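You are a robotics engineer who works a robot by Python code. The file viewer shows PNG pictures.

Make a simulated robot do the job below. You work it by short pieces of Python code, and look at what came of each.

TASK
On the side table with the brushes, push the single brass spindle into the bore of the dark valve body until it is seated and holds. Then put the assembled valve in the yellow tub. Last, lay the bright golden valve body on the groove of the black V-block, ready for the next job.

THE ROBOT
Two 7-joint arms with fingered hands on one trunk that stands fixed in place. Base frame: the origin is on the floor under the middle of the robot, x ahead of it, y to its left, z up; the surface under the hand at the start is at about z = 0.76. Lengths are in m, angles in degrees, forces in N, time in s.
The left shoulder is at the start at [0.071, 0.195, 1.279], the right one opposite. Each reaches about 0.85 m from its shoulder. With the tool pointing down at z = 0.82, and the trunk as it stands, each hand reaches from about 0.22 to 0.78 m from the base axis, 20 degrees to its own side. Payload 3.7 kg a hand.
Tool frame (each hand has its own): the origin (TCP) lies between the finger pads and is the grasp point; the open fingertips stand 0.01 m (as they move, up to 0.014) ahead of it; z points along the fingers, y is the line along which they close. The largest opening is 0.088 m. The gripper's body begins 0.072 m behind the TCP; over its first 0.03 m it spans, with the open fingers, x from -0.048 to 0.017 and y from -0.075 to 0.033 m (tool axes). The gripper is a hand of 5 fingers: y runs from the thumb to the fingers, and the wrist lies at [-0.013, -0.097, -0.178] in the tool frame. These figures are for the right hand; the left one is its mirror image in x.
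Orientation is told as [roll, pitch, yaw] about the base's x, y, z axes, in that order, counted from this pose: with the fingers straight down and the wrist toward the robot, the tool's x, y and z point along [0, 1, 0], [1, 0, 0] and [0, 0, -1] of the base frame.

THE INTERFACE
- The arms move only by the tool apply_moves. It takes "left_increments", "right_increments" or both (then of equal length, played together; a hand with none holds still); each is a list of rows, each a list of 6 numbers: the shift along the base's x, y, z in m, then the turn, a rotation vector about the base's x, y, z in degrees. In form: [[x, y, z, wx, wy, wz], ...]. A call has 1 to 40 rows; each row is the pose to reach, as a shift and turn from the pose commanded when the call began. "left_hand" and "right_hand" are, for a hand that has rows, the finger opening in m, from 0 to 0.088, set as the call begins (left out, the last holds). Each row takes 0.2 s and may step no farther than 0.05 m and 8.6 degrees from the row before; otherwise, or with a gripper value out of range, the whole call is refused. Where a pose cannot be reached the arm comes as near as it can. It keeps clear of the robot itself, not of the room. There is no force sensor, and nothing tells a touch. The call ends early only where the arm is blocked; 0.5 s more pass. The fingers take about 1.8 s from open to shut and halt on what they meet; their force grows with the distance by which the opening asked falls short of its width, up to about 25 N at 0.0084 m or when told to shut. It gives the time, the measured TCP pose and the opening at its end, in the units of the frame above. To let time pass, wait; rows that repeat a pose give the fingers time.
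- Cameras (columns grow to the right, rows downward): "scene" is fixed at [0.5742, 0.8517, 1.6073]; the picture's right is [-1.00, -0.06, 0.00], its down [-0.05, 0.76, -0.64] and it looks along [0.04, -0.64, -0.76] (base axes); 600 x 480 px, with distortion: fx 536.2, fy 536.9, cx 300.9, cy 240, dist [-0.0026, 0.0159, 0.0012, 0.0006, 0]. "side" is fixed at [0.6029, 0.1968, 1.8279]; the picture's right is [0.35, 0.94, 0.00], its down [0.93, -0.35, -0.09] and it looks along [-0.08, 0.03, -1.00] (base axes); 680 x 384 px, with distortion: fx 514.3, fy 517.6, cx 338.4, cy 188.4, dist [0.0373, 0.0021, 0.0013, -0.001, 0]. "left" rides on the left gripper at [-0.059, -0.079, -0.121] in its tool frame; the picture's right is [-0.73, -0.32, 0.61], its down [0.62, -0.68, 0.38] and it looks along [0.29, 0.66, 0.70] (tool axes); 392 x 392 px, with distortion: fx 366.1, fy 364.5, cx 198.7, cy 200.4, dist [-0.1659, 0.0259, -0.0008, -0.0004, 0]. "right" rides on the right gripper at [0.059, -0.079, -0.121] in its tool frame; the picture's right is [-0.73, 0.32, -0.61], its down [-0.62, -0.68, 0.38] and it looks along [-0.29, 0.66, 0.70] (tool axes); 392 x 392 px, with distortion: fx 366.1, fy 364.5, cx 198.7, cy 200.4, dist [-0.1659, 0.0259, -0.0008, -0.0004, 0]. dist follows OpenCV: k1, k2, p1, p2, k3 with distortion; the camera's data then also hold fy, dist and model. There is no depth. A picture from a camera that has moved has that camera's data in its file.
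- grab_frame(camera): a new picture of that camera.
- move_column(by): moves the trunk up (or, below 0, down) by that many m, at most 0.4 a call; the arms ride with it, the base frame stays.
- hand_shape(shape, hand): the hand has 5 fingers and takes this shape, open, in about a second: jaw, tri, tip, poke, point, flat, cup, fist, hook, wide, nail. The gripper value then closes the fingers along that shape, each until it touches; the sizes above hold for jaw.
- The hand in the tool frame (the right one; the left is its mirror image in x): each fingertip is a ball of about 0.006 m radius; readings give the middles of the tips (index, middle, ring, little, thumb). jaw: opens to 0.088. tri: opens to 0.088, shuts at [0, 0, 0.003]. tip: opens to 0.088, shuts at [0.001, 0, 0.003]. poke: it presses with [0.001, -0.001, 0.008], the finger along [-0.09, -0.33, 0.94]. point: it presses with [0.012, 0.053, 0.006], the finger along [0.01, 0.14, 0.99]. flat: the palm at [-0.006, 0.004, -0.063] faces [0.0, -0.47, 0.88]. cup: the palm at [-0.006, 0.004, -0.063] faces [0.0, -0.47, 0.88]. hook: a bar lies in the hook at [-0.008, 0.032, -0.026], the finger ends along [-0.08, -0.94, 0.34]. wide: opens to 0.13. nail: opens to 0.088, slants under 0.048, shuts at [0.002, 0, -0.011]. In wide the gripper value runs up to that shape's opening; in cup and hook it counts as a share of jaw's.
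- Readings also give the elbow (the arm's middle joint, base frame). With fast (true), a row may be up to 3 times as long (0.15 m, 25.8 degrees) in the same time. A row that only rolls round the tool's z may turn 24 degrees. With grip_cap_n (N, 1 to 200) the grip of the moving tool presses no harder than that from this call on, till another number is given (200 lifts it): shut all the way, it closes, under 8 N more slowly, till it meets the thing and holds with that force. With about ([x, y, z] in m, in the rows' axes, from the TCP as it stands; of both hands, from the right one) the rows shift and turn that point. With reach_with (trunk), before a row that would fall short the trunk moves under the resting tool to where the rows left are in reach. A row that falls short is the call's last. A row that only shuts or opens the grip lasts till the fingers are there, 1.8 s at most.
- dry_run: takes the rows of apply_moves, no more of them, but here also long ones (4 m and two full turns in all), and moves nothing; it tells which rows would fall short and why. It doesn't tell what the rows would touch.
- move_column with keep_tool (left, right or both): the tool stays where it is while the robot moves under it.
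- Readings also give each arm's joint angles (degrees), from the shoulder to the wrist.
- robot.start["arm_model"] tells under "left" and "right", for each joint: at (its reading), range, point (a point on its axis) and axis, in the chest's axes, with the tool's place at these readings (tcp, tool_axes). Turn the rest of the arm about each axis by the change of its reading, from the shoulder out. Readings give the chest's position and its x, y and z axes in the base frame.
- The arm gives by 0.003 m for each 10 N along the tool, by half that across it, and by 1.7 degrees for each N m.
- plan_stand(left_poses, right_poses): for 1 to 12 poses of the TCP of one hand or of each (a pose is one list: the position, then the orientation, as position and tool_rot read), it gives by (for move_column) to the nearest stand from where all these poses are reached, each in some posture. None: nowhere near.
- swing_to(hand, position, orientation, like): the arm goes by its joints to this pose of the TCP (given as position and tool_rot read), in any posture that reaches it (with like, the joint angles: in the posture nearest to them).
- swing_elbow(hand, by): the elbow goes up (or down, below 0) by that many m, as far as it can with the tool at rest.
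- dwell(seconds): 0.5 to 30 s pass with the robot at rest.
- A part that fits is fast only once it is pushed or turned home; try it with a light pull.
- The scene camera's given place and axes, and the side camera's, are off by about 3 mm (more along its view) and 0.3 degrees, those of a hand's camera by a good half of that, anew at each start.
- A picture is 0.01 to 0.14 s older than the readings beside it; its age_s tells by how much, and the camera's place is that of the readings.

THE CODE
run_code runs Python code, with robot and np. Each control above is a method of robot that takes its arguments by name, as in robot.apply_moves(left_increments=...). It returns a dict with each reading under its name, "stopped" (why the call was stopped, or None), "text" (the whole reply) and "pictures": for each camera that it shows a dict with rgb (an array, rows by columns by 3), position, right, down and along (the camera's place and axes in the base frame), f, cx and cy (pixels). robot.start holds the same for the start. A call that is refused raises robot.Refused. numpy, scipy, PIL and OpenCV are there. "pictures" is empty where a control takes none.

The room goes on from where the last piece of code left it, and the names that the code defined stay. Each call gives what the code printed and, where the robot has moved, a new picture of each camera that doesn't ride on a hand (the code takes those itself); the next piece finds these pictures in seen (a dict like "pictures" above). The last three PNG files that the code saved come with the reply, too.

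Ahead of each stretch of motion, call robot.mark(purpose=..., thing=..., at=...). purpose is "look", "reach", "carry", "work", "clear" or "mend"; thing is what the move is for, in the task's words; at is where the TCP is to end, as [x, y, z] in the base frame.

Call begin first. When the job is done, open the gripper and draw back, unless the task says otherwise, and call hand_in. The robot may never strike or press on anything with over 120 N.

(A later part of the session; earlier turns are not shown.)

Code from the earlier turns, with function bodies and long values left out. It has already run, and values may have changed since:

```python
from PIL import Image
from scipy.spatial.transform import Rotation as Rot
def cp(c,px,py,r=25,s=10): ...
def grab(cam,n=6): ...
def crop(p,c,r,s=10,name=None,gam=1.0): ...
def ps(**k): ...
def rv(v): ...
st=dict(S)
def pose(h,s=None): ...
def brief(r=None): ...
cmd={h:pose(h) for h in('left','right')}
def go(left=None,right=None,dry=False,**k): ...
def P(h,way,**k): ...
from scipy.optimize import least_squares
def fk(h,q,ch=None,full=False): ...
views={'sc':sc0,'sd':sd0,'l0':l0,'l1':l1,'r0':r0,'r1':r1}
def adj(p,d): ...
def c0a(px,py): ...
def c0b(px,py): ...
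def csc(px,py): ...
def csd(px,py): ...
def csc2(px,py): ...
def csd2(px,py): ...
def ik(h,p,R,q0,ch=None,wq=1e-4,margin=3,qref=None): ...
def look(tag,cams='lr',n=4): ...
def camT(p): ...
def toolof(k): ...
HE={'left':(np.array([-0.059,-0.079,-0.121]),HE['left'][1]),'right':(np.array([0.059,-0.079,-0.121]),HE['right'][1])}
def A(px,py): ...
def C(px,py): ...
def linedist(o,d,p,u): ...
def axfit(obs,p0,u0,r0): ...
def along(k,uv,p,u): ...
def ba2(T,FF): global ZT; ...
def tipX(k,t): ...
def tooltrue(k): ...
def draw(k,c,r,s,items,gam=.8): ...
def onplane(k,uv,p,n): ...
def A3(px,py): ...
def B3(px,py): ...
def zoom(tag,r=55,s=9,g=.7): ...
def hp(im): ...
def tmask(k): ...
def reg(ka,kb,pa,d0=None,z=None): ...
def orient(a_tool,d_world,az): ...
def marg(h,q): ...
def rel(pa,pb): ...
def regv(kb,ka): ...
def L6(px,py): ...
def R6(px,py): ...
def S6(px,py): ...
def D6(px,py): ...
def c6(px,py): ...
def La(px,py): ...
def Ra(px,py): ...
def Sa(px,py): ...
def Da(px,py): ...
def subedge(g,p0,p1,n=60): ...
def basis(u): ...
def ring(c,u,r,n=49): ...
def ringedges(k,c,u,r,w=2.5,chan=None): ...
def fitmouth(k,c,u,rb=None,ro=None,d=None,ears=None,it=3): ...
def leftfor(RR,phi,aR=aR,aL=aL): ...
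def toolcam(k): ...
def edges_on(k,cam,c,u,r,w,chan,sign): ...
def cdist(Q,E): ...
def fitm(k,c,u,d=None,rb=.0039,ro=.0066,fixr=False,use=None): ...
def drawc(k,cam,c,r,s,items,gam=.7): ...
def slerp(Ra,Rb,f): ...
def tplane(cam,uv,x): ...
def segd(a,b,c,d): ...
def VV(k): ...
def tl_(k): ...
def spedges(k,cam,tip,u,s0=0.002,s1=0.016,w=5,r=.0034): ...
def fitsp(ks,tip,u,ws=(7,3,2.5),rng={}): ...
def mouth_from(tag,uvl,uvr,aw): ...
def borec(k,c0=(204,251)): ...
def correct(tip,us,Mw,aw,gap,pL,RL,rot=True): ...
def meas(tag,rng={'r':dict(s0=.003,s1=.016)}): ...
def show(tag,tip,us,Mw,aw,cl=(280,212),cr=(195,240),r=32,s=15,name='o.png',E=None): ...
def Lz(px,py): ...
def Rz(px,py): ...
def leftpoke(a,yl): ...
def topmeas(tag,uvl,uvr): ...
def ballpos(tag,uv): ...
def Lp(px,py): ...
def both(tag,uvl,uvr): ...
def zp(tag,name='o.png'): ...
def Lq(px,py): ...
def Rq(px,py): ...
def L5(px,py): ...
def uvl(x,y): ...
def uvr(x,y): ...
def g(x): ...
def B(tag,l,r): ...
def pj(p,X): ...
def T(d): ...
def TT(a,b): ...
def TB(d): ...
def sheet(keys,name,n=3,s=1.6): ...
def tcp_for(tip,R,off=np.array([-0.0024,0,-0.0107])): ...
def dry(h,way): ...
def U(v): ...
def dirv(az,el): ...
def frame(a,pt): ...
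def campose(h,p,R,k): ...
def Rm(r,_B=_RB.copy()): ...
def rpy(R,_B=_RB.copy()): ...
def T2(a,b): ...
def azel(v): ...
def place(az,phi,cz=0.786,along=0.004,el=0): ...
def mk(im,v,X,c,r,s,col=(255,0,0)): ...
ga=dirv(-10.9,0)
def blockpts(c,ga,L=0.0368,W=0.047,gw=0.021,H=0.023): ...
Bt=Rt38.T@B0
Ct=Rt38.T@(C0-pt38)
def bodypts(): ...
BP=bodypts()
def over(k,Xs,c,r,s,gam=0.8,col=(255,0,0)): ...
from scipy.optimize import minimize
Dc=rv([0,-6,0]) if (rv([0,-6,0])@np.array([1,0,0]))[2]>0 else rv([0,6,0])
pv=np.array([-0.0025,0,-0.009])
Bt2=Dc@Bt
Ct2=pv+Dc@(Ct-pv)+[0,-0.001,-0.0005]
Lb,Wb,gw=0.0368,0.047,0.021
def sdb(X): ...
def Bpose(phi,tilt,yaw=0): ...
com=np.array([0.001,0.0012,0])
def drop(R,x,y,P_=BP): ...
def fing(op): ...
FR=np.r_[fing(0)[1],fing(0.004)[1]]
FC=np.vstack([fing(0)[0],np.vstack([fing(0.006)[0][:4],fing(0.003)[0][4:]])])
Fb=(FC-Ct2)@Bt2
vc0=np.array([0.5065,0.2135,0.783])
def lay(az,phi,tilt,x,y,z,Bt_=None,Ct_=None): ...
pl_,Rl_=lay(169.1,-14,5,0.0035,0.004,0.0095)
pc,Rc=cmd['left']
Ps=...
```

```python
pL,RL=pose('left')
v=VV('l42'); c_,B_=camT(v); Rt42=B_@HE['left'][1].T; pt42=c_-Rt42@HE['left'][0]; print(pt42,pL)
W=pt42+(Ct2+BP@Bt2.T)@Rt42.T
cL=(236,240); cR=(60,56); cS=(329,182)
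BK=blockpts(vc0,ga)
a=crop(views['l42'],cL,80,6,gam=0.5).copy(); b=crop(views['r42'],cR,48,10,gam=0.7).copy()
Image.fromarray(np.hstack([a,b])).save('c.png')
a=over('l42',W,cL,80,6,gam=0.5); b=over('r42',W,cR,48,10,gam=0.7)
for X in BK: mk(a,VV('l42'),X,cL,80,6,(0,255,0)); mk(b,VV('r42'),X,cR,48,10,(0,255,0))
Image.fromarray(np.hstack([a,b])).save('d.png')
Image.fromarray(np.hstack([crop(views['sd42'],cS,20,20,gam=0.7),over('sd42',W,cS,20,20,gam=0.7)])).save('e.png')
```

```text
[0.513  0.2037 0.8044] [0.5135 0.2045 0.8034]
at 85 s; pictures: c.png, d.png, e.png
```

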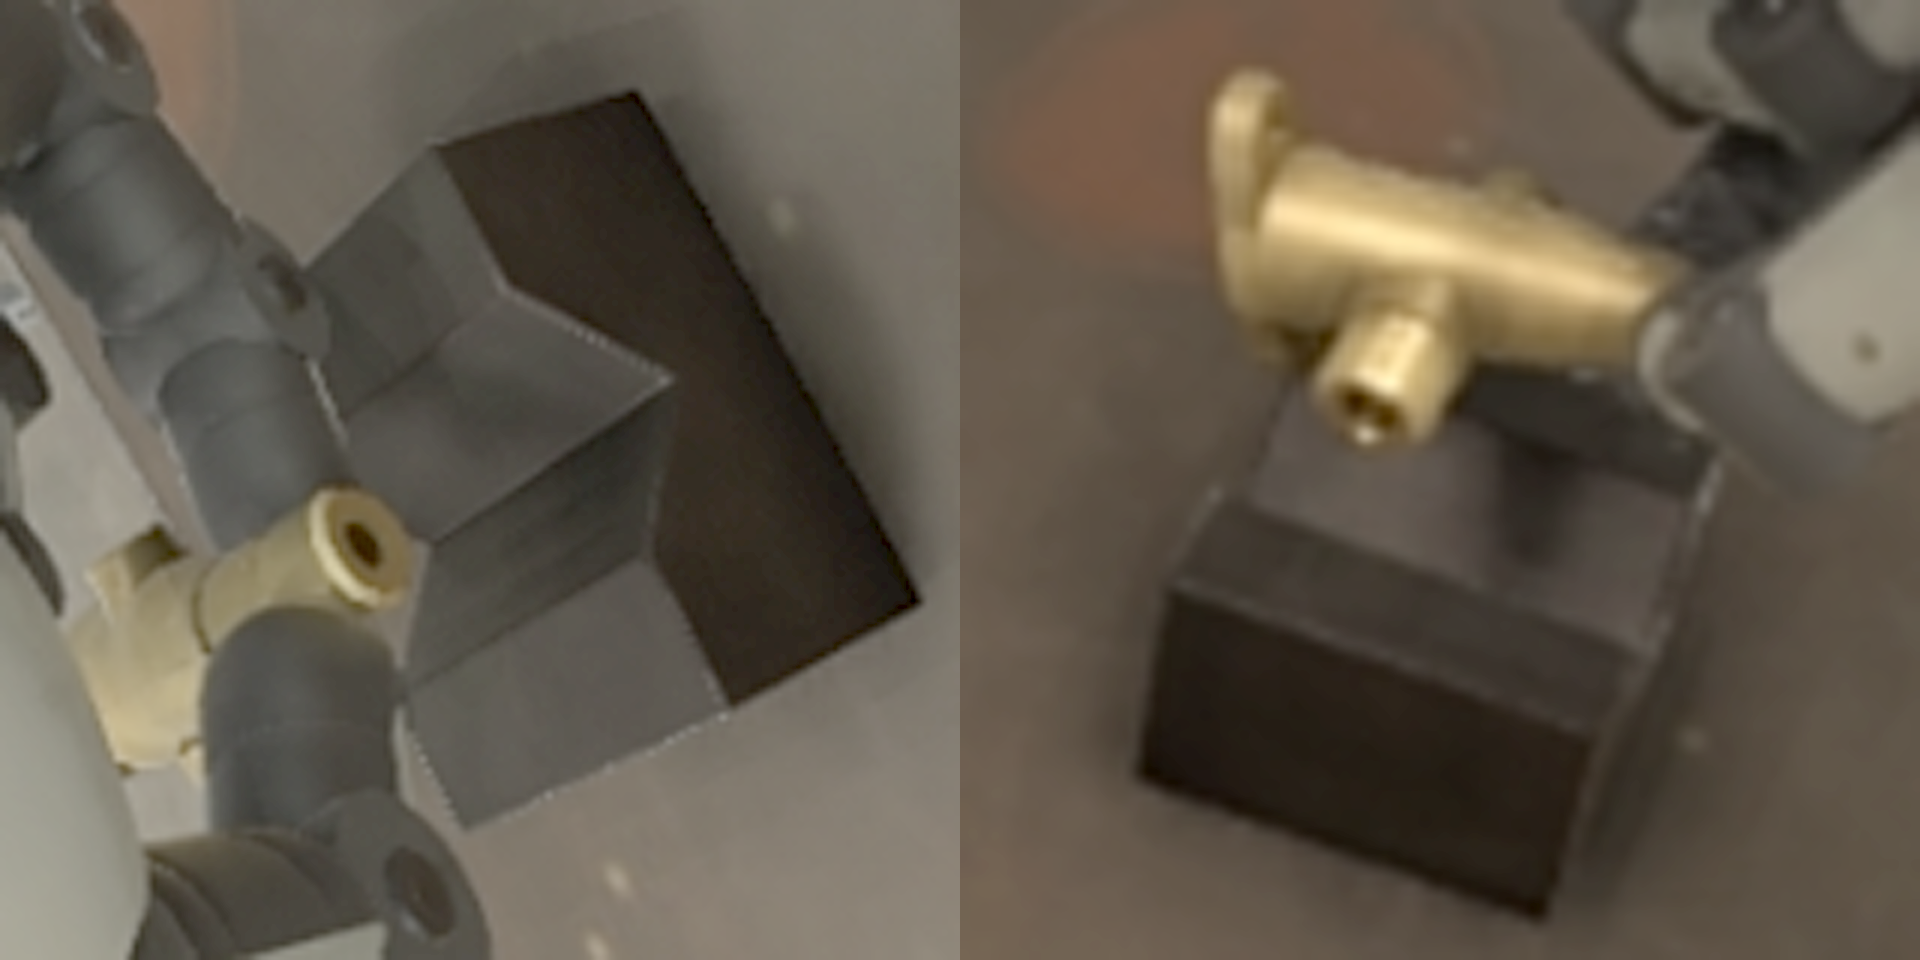

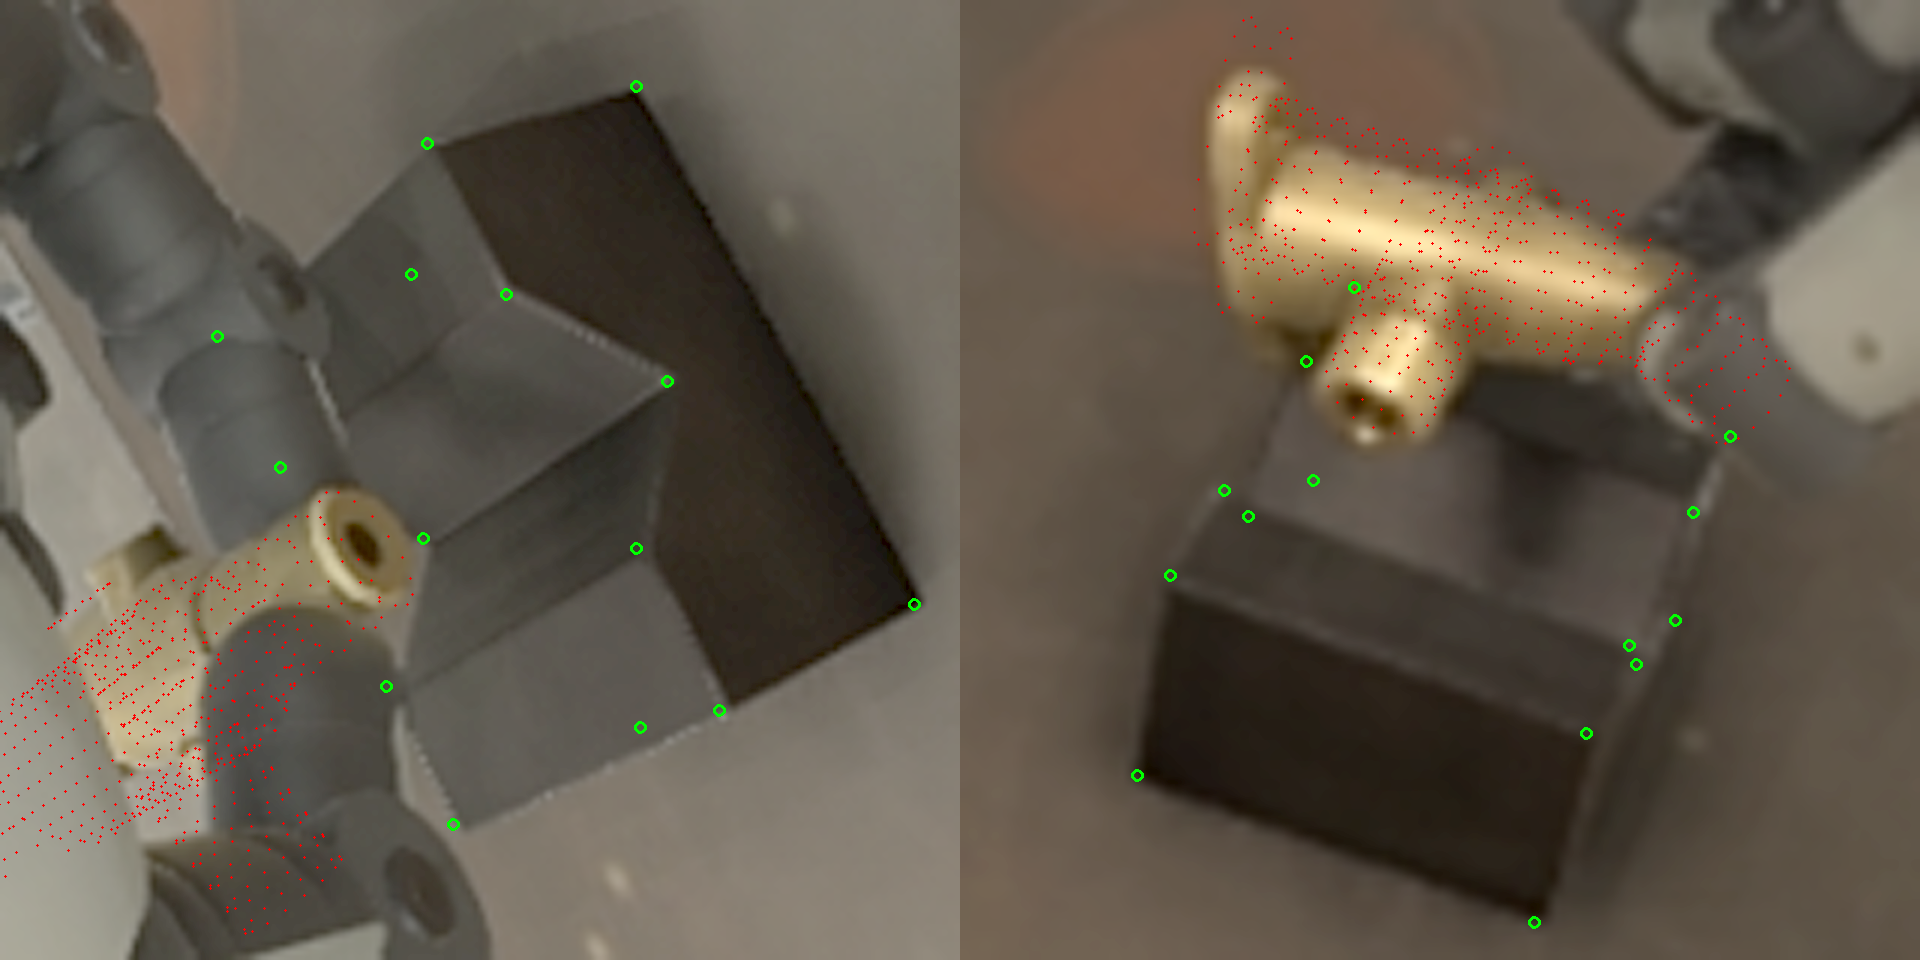

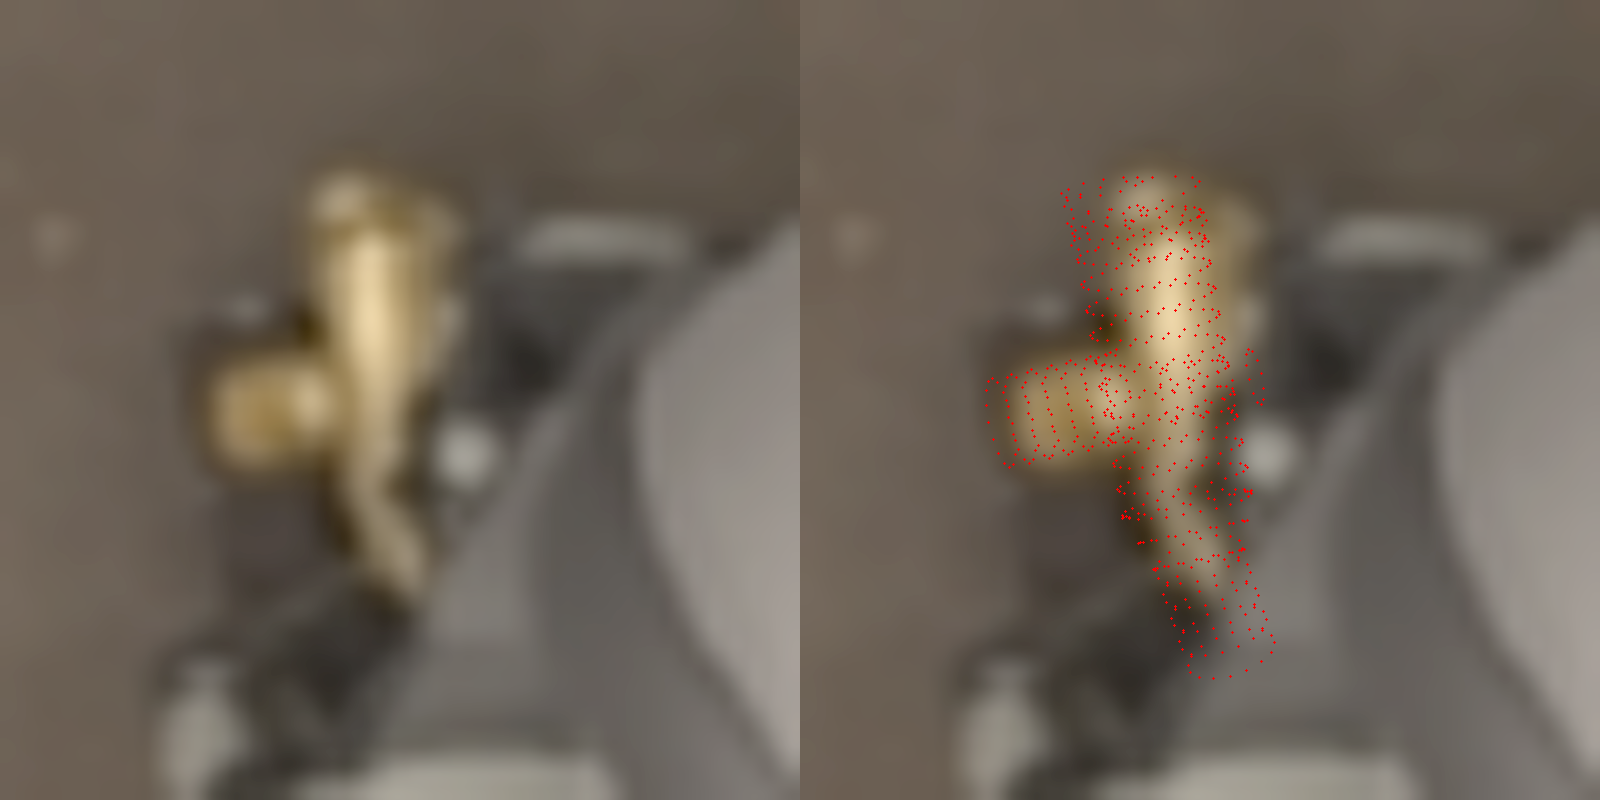

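```python
vl,vr,vs=VV('l42'),VV('r42'),VV('sd42')
Lp=lambda x,y:np.array(cp(cL,x,y,80,6)); Rq=lambda x,y:np.array(cp(cR,x,y,48,10)); Sp=lambda x,y:np.array(cp(cS,x,y,20,20))
# block: index order s=-1 (7 pts, y from - to +), s=+1
obsL={13:(637,92),12:(440,150),11:(510,287),10:(678,378),9:(648,553),8:(733,706),7:(920,602),1:(463,828),3:(430,545)}
obsR={0:(178,775),1:(215,585),7:(585,918),8:(635,737),9:(680,655),2:(260,495)}
def fb(x):
    Pts=blockpts(x[:3],dirv(x[3],0),x[4],x[5],x[6],x[7])
    r=[(pj(vl,Pts[i])-Lp(*u)) for i,u in obsL.items()]+[(pj(vr,Pts[i])-Rq(*u)) for i,u in obsR.items()]
    return np.concatenate(r)
s=least_squares(fb,np.r_[vc0,-10.9,0.0368,0.047,0.021,0.023],x_scale=[1e-3]*3+[1]+[1e-3]*4); print(s.x,np.abs(s.fun).max()); blk=s.x
obs=[(vl,(-25.4,0,-7),Lp(362,547),1),(vl,(-16.5,0,-0.3),Lp(232,630),0.5),(vl,(-0.4,-9,0),Lp(122,552),1),
(vr,(1,17.4,0),Rq(412,408),1),(vr,(18,0,14),Rq(290,90),1),(vr,(18.5,0,0.5),Rq(300,235),0.7),(vr,(-11,0,0.3),Rq(615,295),0.5),
(vs,(1,17.4,0),Sp(225,415),1.5),(vs,(18,0,14),Sp(345,197),1.5),(vs,(10,0,0.5),Sp(385,300),1.5)]
Bw0=Rt42@Bt2; Cw0=pt42+Rt42@Ct2
def fo(x):
    Bw=rv(x[3:])@Bw0; Cw=Cw0+x[:3]/1000
    r=[w*(pj(v,Cw+Bw@np.array(b)/1000)-u) for v,b,u,w in obs]
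    pin_=Cw+Bw@np.array([-20,0,-3])/1000; mid_=pt42+Rt42@np.array([-0.004,-0.0025,-0.0105])
    return np.concatenate(r+[(pin_-mid_)*500])
s=least_squares(fo,np.zeros(6)); print(s.x.round(1),s.fun.round(1))
Bw=rv(s.x[3:])@Bw0; Cw=Cw0+s.x[:3]/1000
Bt3=Rt42.T@Bw; Ct3=Rt42.T@(Cw-pt42)
G_=rv([0,0,blk[3]+180]); print('in block frame',(G_.T@(Cw-blk[:3])*1000).round(1),'phi,tilt,yaw',Rot.from_matrix(G_.T@Bw).as_euler('xyz',degrees=True))
W=Cw+BP@Bw.T
Image.fromarray(np.hstack([over('l42',W,cL,80,5,gam=0.5),over('r42',W,cR,40,10,gam=0.7),over('sd42',W,cS,20,20,gam=0.7)])).save('d.png')
```

```text
[  0.5068   0.2129   0.7828 -10.0623   0.0375   0.0463   0.0217   0.0222] 0.6464918991171373
[ 0.9  2.2 -3.8 -6.1 -9.7 -5. ] [ 0.1  0.5  1.  -0.6 -0.3  0.   0.7 -0.4 -0.8  0.5  0.1 -0.6  1.  -0.
 -0.1  0.3  0.2 -1.1 -0.1  0.3 -0.2  0.9 -0.5]
in block frame [ 4.1  2.2 25.2] phi,tilt,yaw [-9.7201 14.6625 -4.8677]
at 85 s; pictures: none, as the robot has not moved
```

```python
Image.fromarray(np.hstack([over('l42',W,cL,80,4,gam=0.5),over('r42',W,cR,40,8,gam=0.7),over('sd42',W,cS,20,16,gam=0.7)])).save('f.png')
vc0=blk[:3].copy(); azb=blk[3]+180; Lb,Wb,gw=blk[4:7]
F0,R_=fing(0); F0=F0.copy(); F0[:2]+=[-0.0036,-0.001,0]; F0[2]+=[-0.0025,0,0]
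FC=np.vstack([F0,np.vstack([fing(0.006)[0][:4],fing(0.003)[0][4:]])]); Fb=(FC-Ct3)@Bt3
for x in (0.0025,0.004):
  for phi in (-15,-10,-5,0,5):
    best=None
    for tilt in range(-4,16,2):
      for y in np.arange(0,0.0051,0.001):
        R=Bpose(phi,tilt); z=drop(R,x,y); zb=z
        while (sdb(Fb@R.T+[x,y,z])-FR).min()<0.0003: z+=0.00025
        c=(z+(R@com)[2])*1000+abs(tilt)*0.05+y*200
        if best is None or c<best[0]: best=(c,tilt,y,z,z-zb)
    p,R=lay(azb,phi,best[1],x,best[2],best[3],Bt3,Ct3)
    print(x,phi,np.round(best,4),p,rpy(R).round(1))
```

```text
0.0025 -15 [9.0182 6.     0.001  0.0089 0.    ] [0.5149 0.2063 0.7859] [ 40.3   7.6 108.5]
0.0025 -10 [8.722  0.     0.005  0.0079 0.0005] [0.5134 0.2019 0.7841] [ 48.    9.1 109.3]
0.0025 -5 [9.5219 8.     0.002  0.009  0.    ] [0.5146 0.2042 0.7871] [ 43.3  17.3 107.9]
0.0025 0 [10.2277 10.      0.001   0.0097  0.0003] [0.5147 0.2046 0.7887] [ 43.9  22.6 107.3]
0.0025 5 [10.8143 12.      0.      0.0103  0.0003] [0.5148 0.2051 0.7903] [ 44.4  27.9 106.6]
0.004 -15 [8.8182 6.     0.     0.0089 0.    ] [0.5136 0.2075 0.7859] [ 40.3   7.6 108.5]
0.004 -10 [8.33   6.     0.004  0.0075 0.    ] [0.5127 0.203  0.7849] [ 42.7  12.  108.4]
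0.004 -5 [8.4372 6.     0.005  0.0073 0.0013] [0.5124 0.2015 0.7851] [ 45.1  16.4 108.4]
0.004 0 [9.3    6.     0.005  0.0081 0.0035] [0.5123 0.201  0.7863] [ 47.7  20.7 108.7]
0.004 5 [10.7907 12.      0.      0.0103  0.0005] [0.5134 0.2054 0.7903] [ 44.4  27.9 106.6]
at 85 s; pictures: f.png
```

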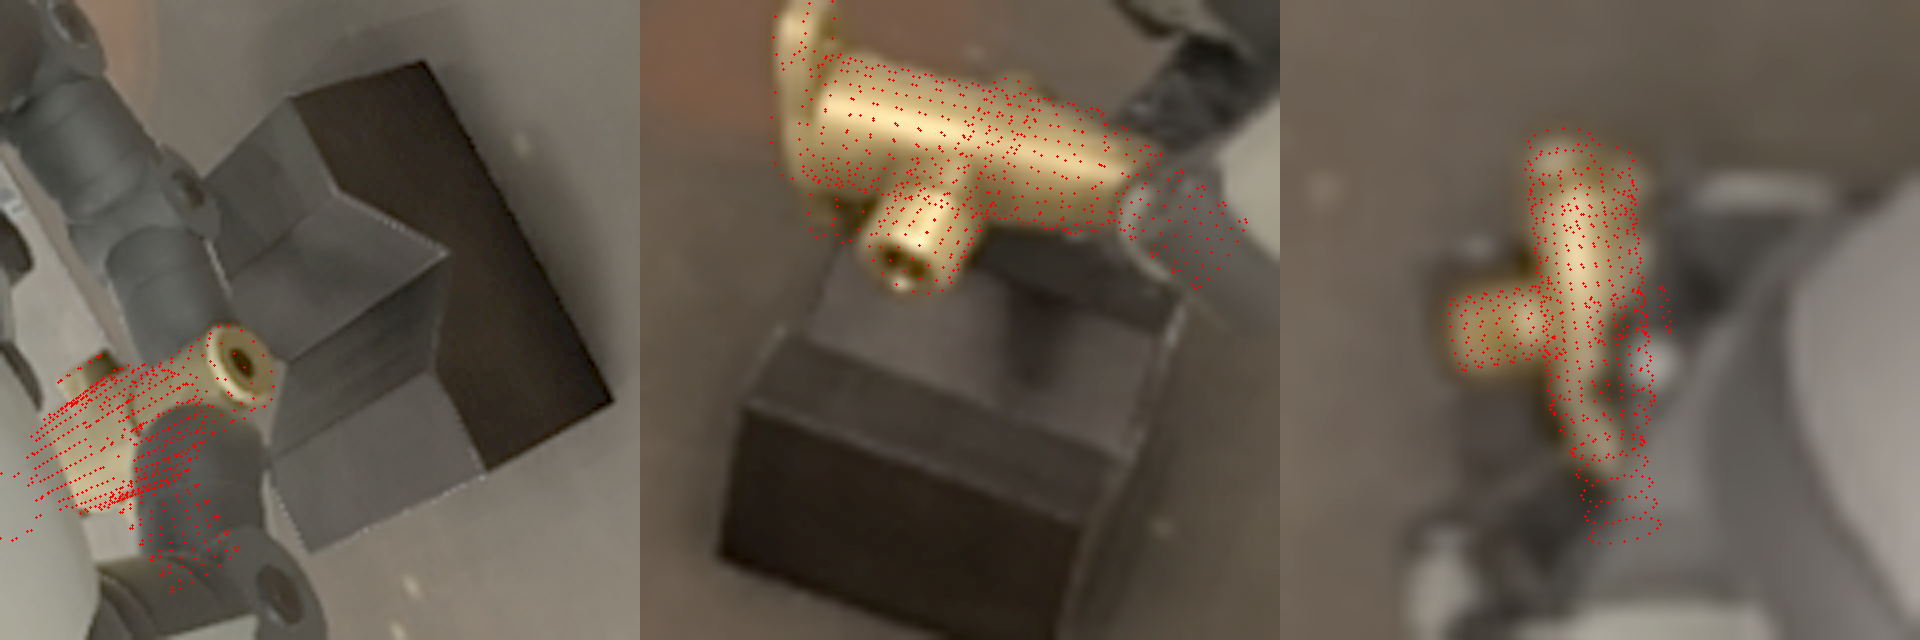

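```python
pT,RT=lay(azb,-9,6,0.0042,0.003,0.0082,Bt3,Ct3)
pc,Rc=cmd['left']
pN=pc+(pT-pt42); RN=RT@Rt42.T@Rc
print(pT,rpy(RT),pN,rpy(RN),'cam',pN+RN@[-0.059,-0.079,-0.121])
Ps=P('left',[(pN+[0,0,0.008],RN),(pN,RN)],vmax=0.006,wmax=4)
d_=dry('left',Ps); print(len(Ps),d_); assert 'every row' in d_
go(left=Ps)
print(brief()); print(st['left_fingertips'])
look('43',n=6); views['sd43']=grab('side',8)
v=VV('l43'); c_,B_=camT(v); Rt43=B_@HE['left'][1].T; pt43=c_-Rt43@HE['left'][0]; print(pt43,rpy(Rt43))
W=pt43+(Ct3+BP@Bt3.T)@Rt43.T
cL=(200,250); cR=(60,62)
a=np.hstack([crop(views['l43'],cL,80,4,gam=0.5),crop(views['r43'],cR,40,8,gam=0.7),crop(views['sd43'],cS,20,16,gam=0.7)])
b=[over('l43',W,cL,80,4,gam=0.5),over('r43',W,cR,40,8,gam=0.7),over('sd43',W,cS,20,16,gam=0.7)]
BK=blockpts(blk[:3],dirv(blk[3],0),*blk[4:])
for X in BK: mk(b[0],VV('l43'),X,cL,80,4,(0,255,0)); mk(b[1],VV('r43'),X,cR,40,8,(0,255,0))
Image.fromarray(np.vstack([a,np.hstack(b)])).save('c.png')
```

```text
[0.5127 0.2039 0.7856] [ 43.1811  12.8716 108.3709] [0.5137 0.205  0.7865] [ 41.9177  13.008  107.6817] cam [0.6524 0.1804 0.8536]
5 every row is in reach
!! left err 0.0032473215253978763 time_s: 86.5
left_position: [0.5135, 0.2066, 0.7893]
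left_tool_rot: [42.6, 12.1, 108.1]
left_grip_width: 0.0036
left_shape: nail
left_fingertips: [[-0.0063, 0.0053, -0.0109], [0.0077, -0.0012, -0.0495], [0.0212, -0.0041, -0.0546], [0.0306, -0.0036, -0.0601], [-0.0039, -0.0111, -0.0106]]
left_joint angles: [130.3, 44.9, -116.5, 106.3, 113.0, -102.8, 148.2]
left_elbow: [0.479, 0.4096, 1.0698]
right_position: [0.5694, -0.0094, 0.869]
right_tool_rot: [11.8, 0.0, 61.9]
right_grip_width: 0.0355
right_shape: tip
right_fingertips: [[0.0001, 0.0236, 0.0028], [-0.007, -0.0032, -0.04], [-0.0215, -0.0063,
left [0.5135, 0.2066, 0.7893] [42.6, 12.1, 108.1] w 0.0036 q [130.3, 44.9, -116.5, 106.3, 113.0, -102.8, 148.2] elb [0.479, 0.4096, 1.0698]
right [0.5694, -0.0094, 0.869] [11.8, 0.0, 61.9] w 0.0355 q [138.2, 44.1, -108.5, 124.7, -91.3, 38.1, -157.6] elb [0.4794, -0.4066, 1.1113]
t 86.5 stopped None chest [0.2098, -0.0, 1.0825]
None
[[-0.0063, 0.0053, -0.0109], [0.0077, -0.0012, -0.0495], [0.0212, -0.0041, -0.0546], [0.0306, -0.0036, -0.0601], [-0.0039, -0.0111, -0.0106]]
[0.5132 0.2043 0.791 ] [ 42.7093  12.3526 108.0473]
at 87 s; pictures: scene, side, h.png, c.png
```

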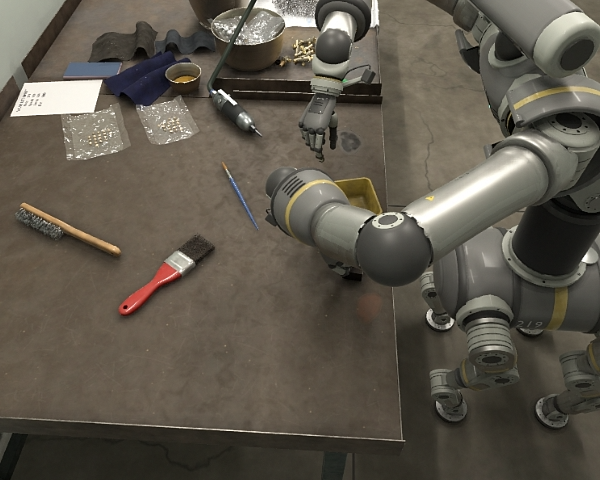

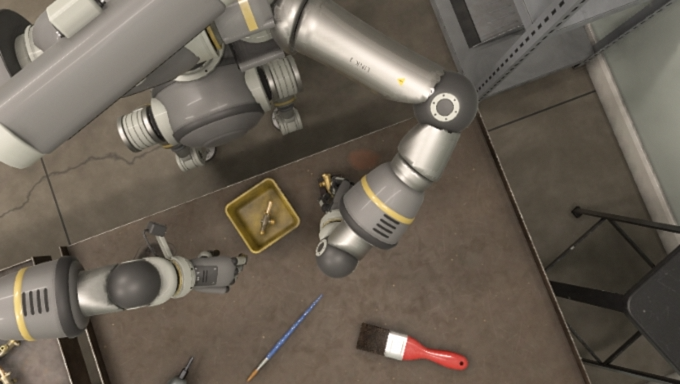

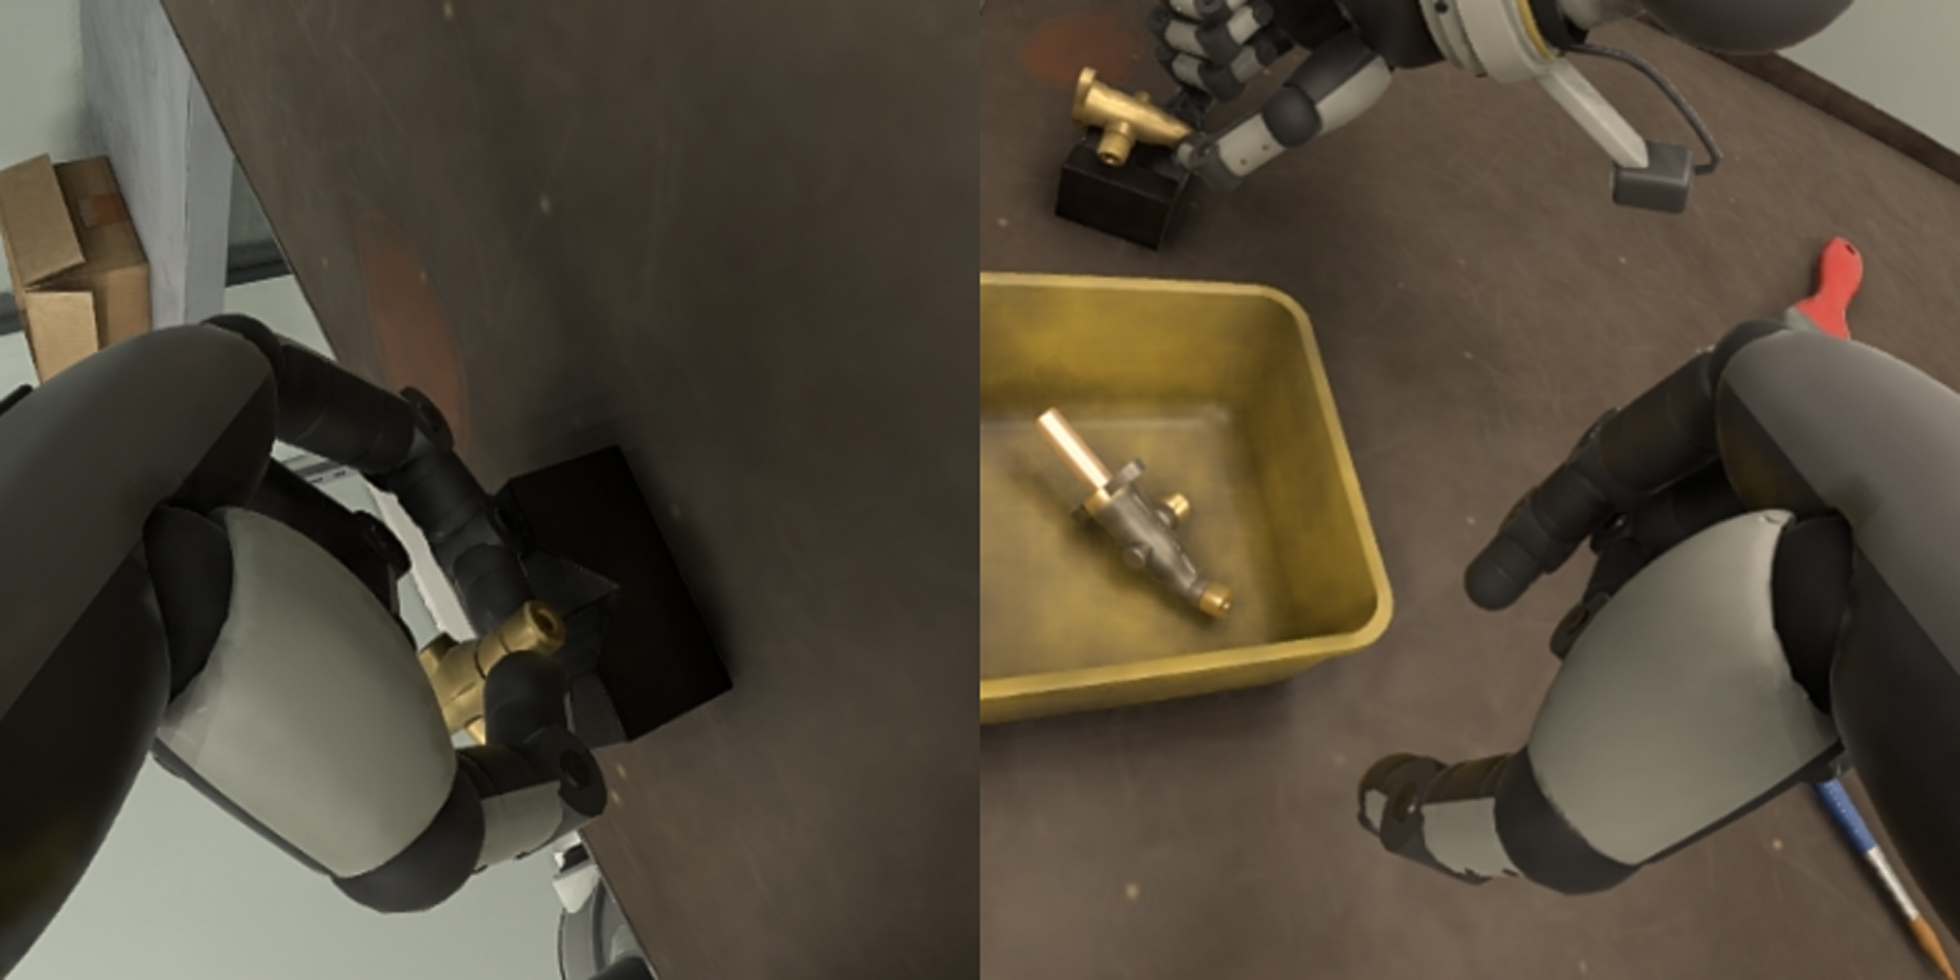

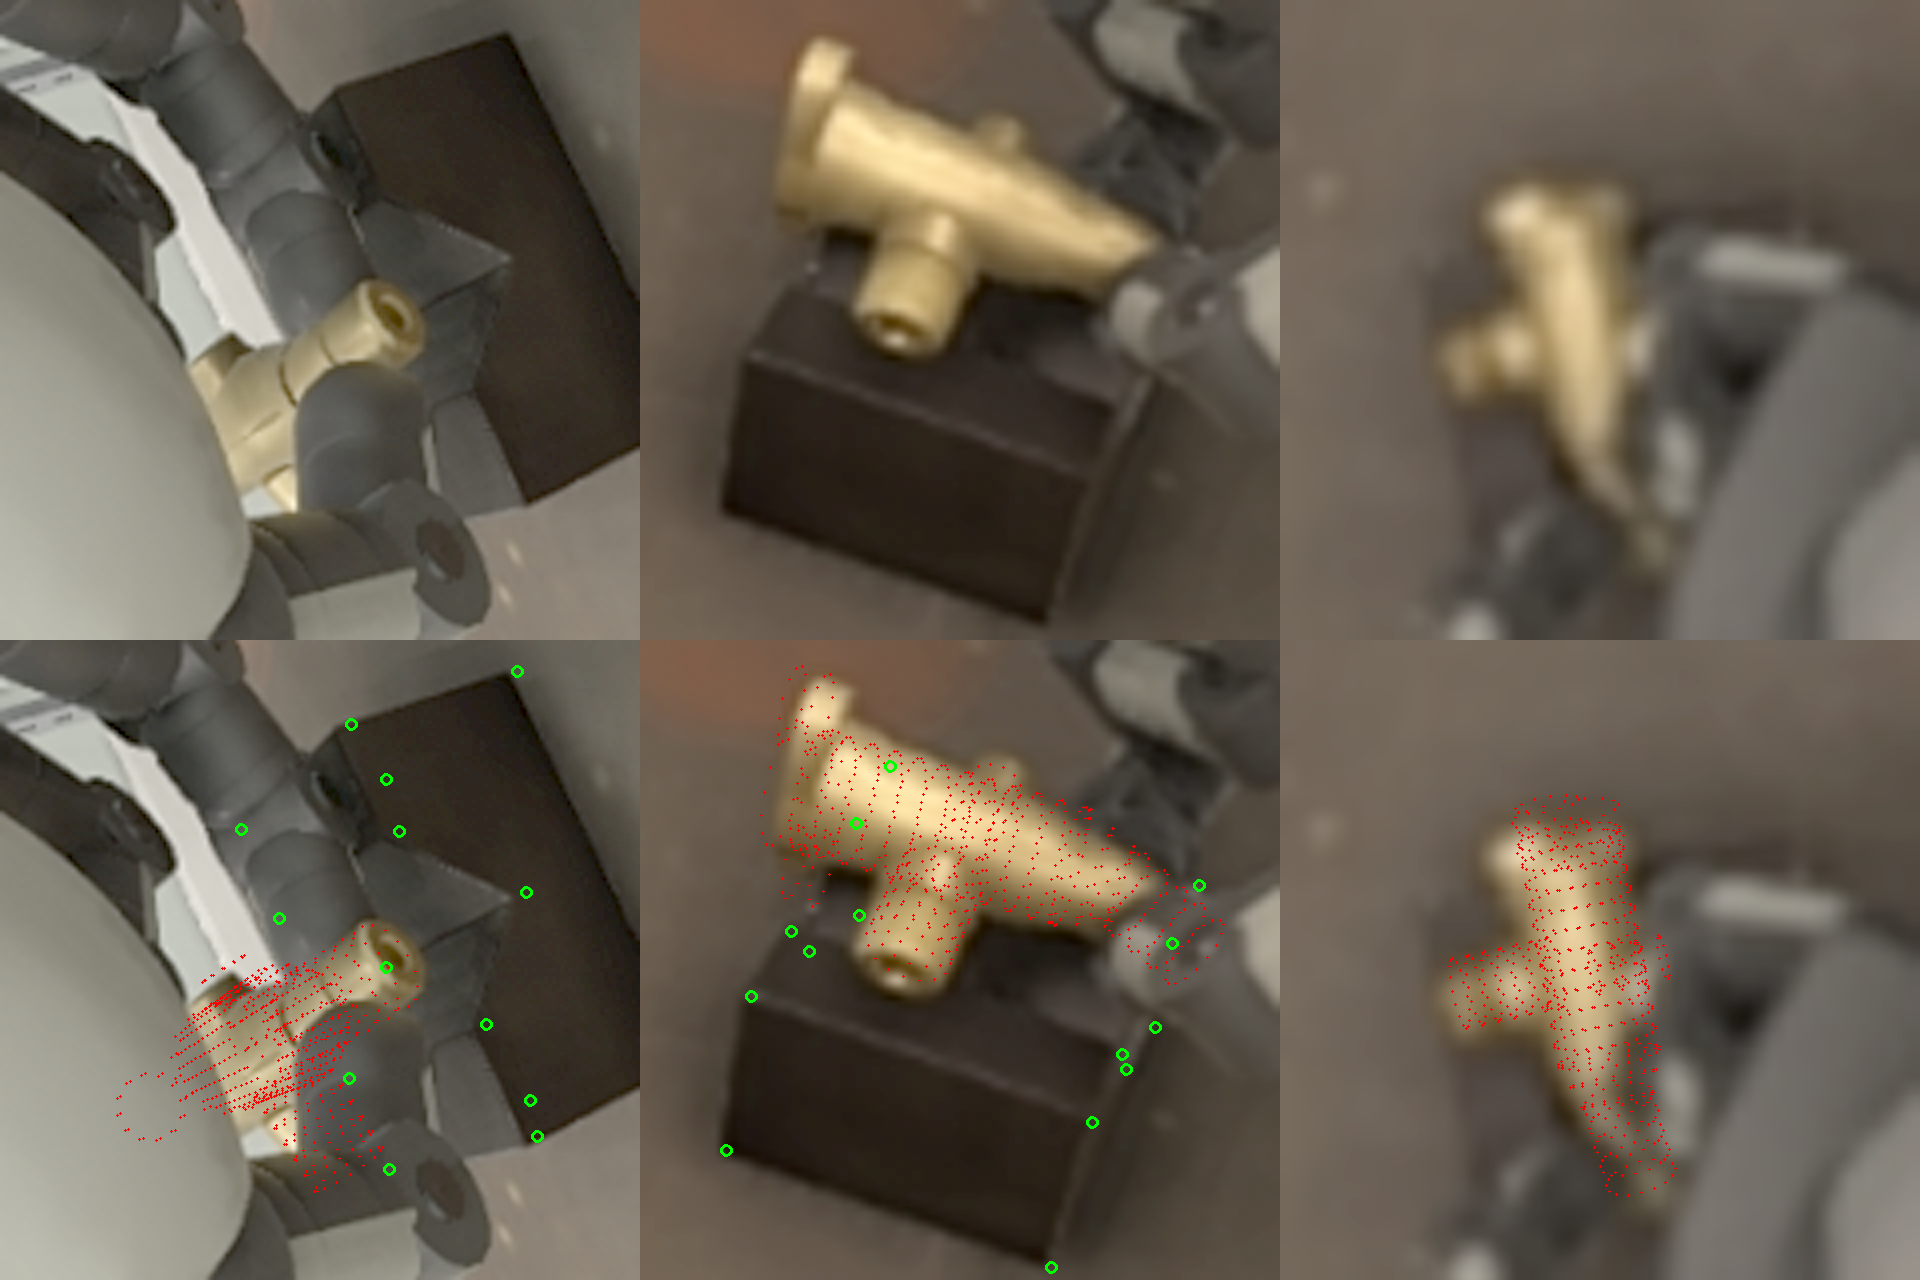

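```python
def regblock(k,obs,c,r,s):
    v=VV(k); Pts=blockpts(blk[:3],dirv(blk[3],0),*blk[4:])
    def fz(d): 
        vv=adj(v,d); return np.concatenate([pj(vv,Pts[i])-np.array(cp(c,*u,r,s)) for i,u in obs.items()]+[d[:3]*400,d[3:]*150])
    s_=least_squares(fz,np.zeros(6),x_scale=1e-3); print(k,(s_.x[:3]*1000).round(1),np.degrees(s_.x[3:]).round(2),np.abs(s_.fun).max().round(2)); return s_.x
dl=regblock('l43',{13:(510,35),12:(335,92),10:(512,258),9:(470,395),8:(528,503)},cL,80,4)
dr=regblock('r43',{0:(80,510),1:(108,355),7:(405,622),8:(445,480)},cR,40,8)
vl,vr,vs=adj(VV('l43'),dl),adj(VV('r43'),dr),VV('sd43')
c_,B_=camT(vl); Rt43=B_@HE['left'][1].T; pt43=c_-Rt43@HE['left'][0]; print('true tool',pt43,rpy(Rt43))
Lp=lambda x,y:np.array(cp(cL,x,y,80,4)); Rq=lambda x,y:np.array(cp(cR,x,y,40,8)); Sp=lambda x,y:np.array(cp(cS,x,y,20,16))
obs=[(vl,(-25.4,0,-7),Lp(393,317),1),(vl,(-16.5,0,-0.3),Lp(308,380),0.5),(vl,(-0.4,-9,0),Lp(212,345),1),
(vr,(1,17.4,0),Rq(255,327),1),(vr,(18,0,14),Rq(185,58),1),(vr,(18.5,0,0.5),Rq(165,150),0.7),(vr,(-11,0,0.3),Rq(425,232),0.5),(vr,(-0.4,-9,0),Rq(360,138),0.7),
(vs,(1,17.4,0),Sp(170,368),1.5),(vs,(18,0,14),Sp(232,212),1.5),(vs,(18,0,-13),Sp(325,205),1),(vs,(10,0,0.5),Sp(285,280),1.5)]
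Bw0=Rt43@Bt3; Cw0=pt43+Rt43@Ct3; pt42_,Rt42_=pt42,Rt42; pt42,Rt42=pt43,Rt43
s=least_squares(fo,np.zeros(6)); print(s.x.round(1),s.fun.round(1))
Bw=rv(s.x[3:])@Bw0; Cw=Cw0+s.x[:3]/1000
Bt4=Rt43.T@Bw; Ct4=Rt43.T@(Cw-pt43)
G_=rv([0,0,azb]); print('in block frame',(G_.T@(Cw-blk[:3])*1000).round(1),'phi,tilt,yaw',Rot.from_matrix(G_.T@Bw).as_euler('xyz',degrees=True))
W=Cw+BP@Bw.T; Xb=(W-blk[:3])@G_; sd_=sdb(Xb); i=np.argsort(sd_)[:6]; print((sd_[i]*1000).round(1),(BP[i]*1000).round(1),(Xb[i]*1000).round(1))
Fw=pt43+np.array(st['left_fingertips'])[[0,4]]@Rt43.T; Fx=(Fw-blk[:3])@G_; print('balls',(Fx*1000).round(1),sdb(Fx)-0.006)
```

```text
l43 [ 1.4 -0.6  0.9] [0.01 0.03 0.06] 1.04
r43 [ 0.4  0.2 -0.1] [-0.03  0.05  0.02] 0.35
true tool [0.5131 0.2044 0.7892] [ 42.7157  12.4147 108.0216]
[ 1.1 -1.5  1.9  8.2  5.5  2.1] [ 0.3  0.3  0.8 -0.1 -0.7  0.6  1.9  0.1 -0.8  0.5 -0.  -0.8  0.4  0.6
  0.2  0.6  0.7 -0.1  1.1 -1.2 -1.   0.1  0.4 -1.4  0.2  0.7 -0.6]
in block frame [ 2.6  3.7 13.8] phi,tilt,yaw [-16.7885  -0.6333   1.4665]
[4.5 4.6 5.  5.1 5.2 5.4] [[ 1.5 17.4 -4.5]
 [-0.3 17.4 -4.3]
 [ 3.1 17.4 -4. ]
 [ 1.5 15.3 -4.5]
 [-0.3 15.3 -4.3]
 [-1.8 17.4 -3.5]] [[ 3.7 19.1  4.5]
 [ 2.  19.1  4.6]
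 [ 5.4 19.3  5. ]
 [ 3.8 17.1  5.1]
 [ 2.  17.1  5.2]
 [ 0.4 19.3  5.4]]
balls [[-15.5  -3.7   8.9]
 [-21.2  11.1  13.8]] [0.0054 0.0081]
at 87 s; pictures: none, as the robot has not moved
```

```python
F0,R_=fing(0); F0=F0.copy(); F0[:2]+=[-0.0036,-0.001,0]; F0[2]+=[-0.0025,0,0]; F0[4:7]+=[-0.0015,-0.0008,0.001]
FC=np.vstack([F0,np.vstack([fing(0.005)[0][:4],fing(0.003)[0][4:]])]); Fb=(FC-Ct4)@Bt4
for x in (0.004,):
  for phi in (-17,-14,-10,-6):
    for tilt in (0,4,8):
      best=None
      for y in np.arange(0,0.0051,0.001):
        R=Bpose(phi,tilt); z=drop(R,x,y); zb=z
        while (sdb(Fb@R.T+[x,y,z])-FR).min()<0.0: z+=0.00025
        c=(z+(R@com)[2])*1000+y*200
        if best is None or c<best[0]: best=(c,tilt,y,z,z-zb)
      p,R=lay(azb,phi,best[1],x,best[2],best[3],Bt4,Ct4)
      print(x,phi,np.round(best,4),(p-pt43).round(4),rpy(R).round(1))
```

```text
0.004 -17 [9.8178 0.     0.004  0.0094 0.    ] [-0.0015 -0.0002 -0.0043] [ 42.   12.5 106.4]
0.004 -17 [9.4275 4.     0.002  0.0094 0.    ] [-0.0007  0.0016 -0.0035] [ 38.3  14.3 105.6]
0.004 -17 [9.2755 8.     0.001  0.0096 0.    ] [-0.0001  0.0025 -0.0026] [ 34.6  16.  104.6]
0.004 -14 [9.2631 0.     0.005  0.0086 0.    ] [-0.0018 -0.0016 -0.0049] [ 43.4  15.2 106.7]
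0.004 -14 [9.0747 4.     0.004  0.0086 0.    ] [-0.0011 -0.0007 -0.0041] [ 39.7  17.  105.7]
0.004 -14 [8.646  8.     0.002  0.0087 0.    ] [-0.0004  0.0012 -0.0033] [ 35.9  18.7 104.5]
0.004 -10 [9.472  0.     0.005  0.0087 0.0013] [-0.0018 -0.0021 -0.0045] [ 45.3  18.8 107.3]
0.004 -10 [8.4862 4.     0.005  0.0078 0.0003] [-0.0014 -0.0022 -0.0047] [ 41.5  20.6 106. ]
0.004 -10 [9.1086 8.     0.003  0.0089 0.    ] [-0.0007 -0.0003 -0.0028] [ 37.7  22.3 104.6]
0.004 -6 [10.6458  0.      0.005   0.0098  0.0035] [-0.0019 -0.0025 -0.003 ] [ 47.3  22.3 108. ]
0.004 -6 [9.6625 4.     0.005  0.0089 0.0025] [-0.0015 -0.0026 -0.0032] [ 43.4  24.1 106.5]
0.004 -6 [9.9902 8.     0.001  0.0101 0.002 ] [-0.0005  0.0013 -0.0013] [ 39.5  25.9 104.8]
at 87 s; pictures: none, as the robot has not moved
```

```python
pT,RT=lay(azb,-14,3,0.0042,0.0036,0.0087,Bt4,Ct4)
pc,Rc=cmd['left']
pN=pc+(pT-pt43)+[0,0,0.0007]; RN=RT@Rt43.T@Rc
print(pT-pt43,rpy(RN))
go(left=P('left',[(pN,RN)],vmax=0.0025,wmax=3))
print(brief()); print(st['left_fingertips'])
look('44',n=6); views['sd44']=grab('side',8)
v=adj(VV('l44'),dl); c_,B_=camT(v); Rt44=B_@HE['left'][1].T; pt44=c_-Rt44@HE['left'][0]; print(pt44-pT,rpy(Rt44))
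W=pt44+(Ct4+BP@Bt4.T)@Rt44.T
a=np.hstack([crop(views['l44'],cL,80,4,gam=0.5),crop(views['r44'],cR,40,8,gam=0.7),crop(views['sd44'],cS,20,16,gam=0.7)])
b=[over('l44',W,cL,80,4,gam=0.5),over('r44',W,cR,40,8,gam=0.7),over('sd44',W,cS,20,16,gam=0.7)]
for X in BK: mk(b[0],v,X,cL,80,4,(0,255,0)); mk(b[1],adj(VV('r44'),dr),X,cR,40,8,(0,255,0))
Image.fromarray(np.vstack([a,np.hstack(b)])).save('c.png')
```

```text
[-0.0014 -0.0003 -0.0042] [ 39.801   17.1061 105.6073]
!! left err 0.004796773466509608 time_s: 87.4
left_position: [0.5146, 0.2056, 0.7871]
left_tool_rot: [40.7, 16.2, 106.3]
left_grip_width: 0.0042
left_shape: nail
left_fingertips: [[-0.0043, 0.0041, -0.0117], [0.0077, -0.0012, -0.0495], [0.0212, -0.0041, -0.0546], [0.0306, -0.0036, -0.0601], [-0.0028, -0.0108, -0.0111]]
left_joint angles: [130.5, 47.1, -115.6, 108.8, 110.5, -100.3, 146.5]
left_elbow: [0.4722, 0.4193, 1.0704]
right_position: [0.5701, -0.0088, 0.8688]
right_tool_rot: [11.8, 0.1, 61.9]
right_grip_width: 0.0355
right_shape: tip
right_fingertips: [[0.0001, 0.0236, 0.0028], [-0.007, -0.0032, -0.04], [-0.0215, -0.006
left [0.5146, 0.2056, 0.7871] [40.7, 16.2, 106.3] w 0.0042 q [130.5, 47.1, -115.6, 108.8, 110.5, -100.3, 146.5] elb [0.4722, 0.4193, 1.0704]
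right [0.5701, -0.0088, 0.8688] [11.8, 0.1, 61.9] w 0.0355 q [138.2, 44.1, -108.5, 124.7, -91.3, 38.1, -157.6] elb [0.4822, -0.4048, 1.1102]
t 87.4 stopped None chest [0.2103, -0.0, 1.0821]
None
[[-0.0043, 0.0041, -0.0117], [0.0077, -0.0012, -0.0495], [0.0212, -0.0041, -0.0546], [0.0306, -0.0036, -0.0601], [-0.0028, -0.0108, -0.0111]]
[0.0015 0.0007 0.0018] [ 40.6164  16.3415 106.2355]
at 87 s; pictures: scene, side, h.png, c.png
```

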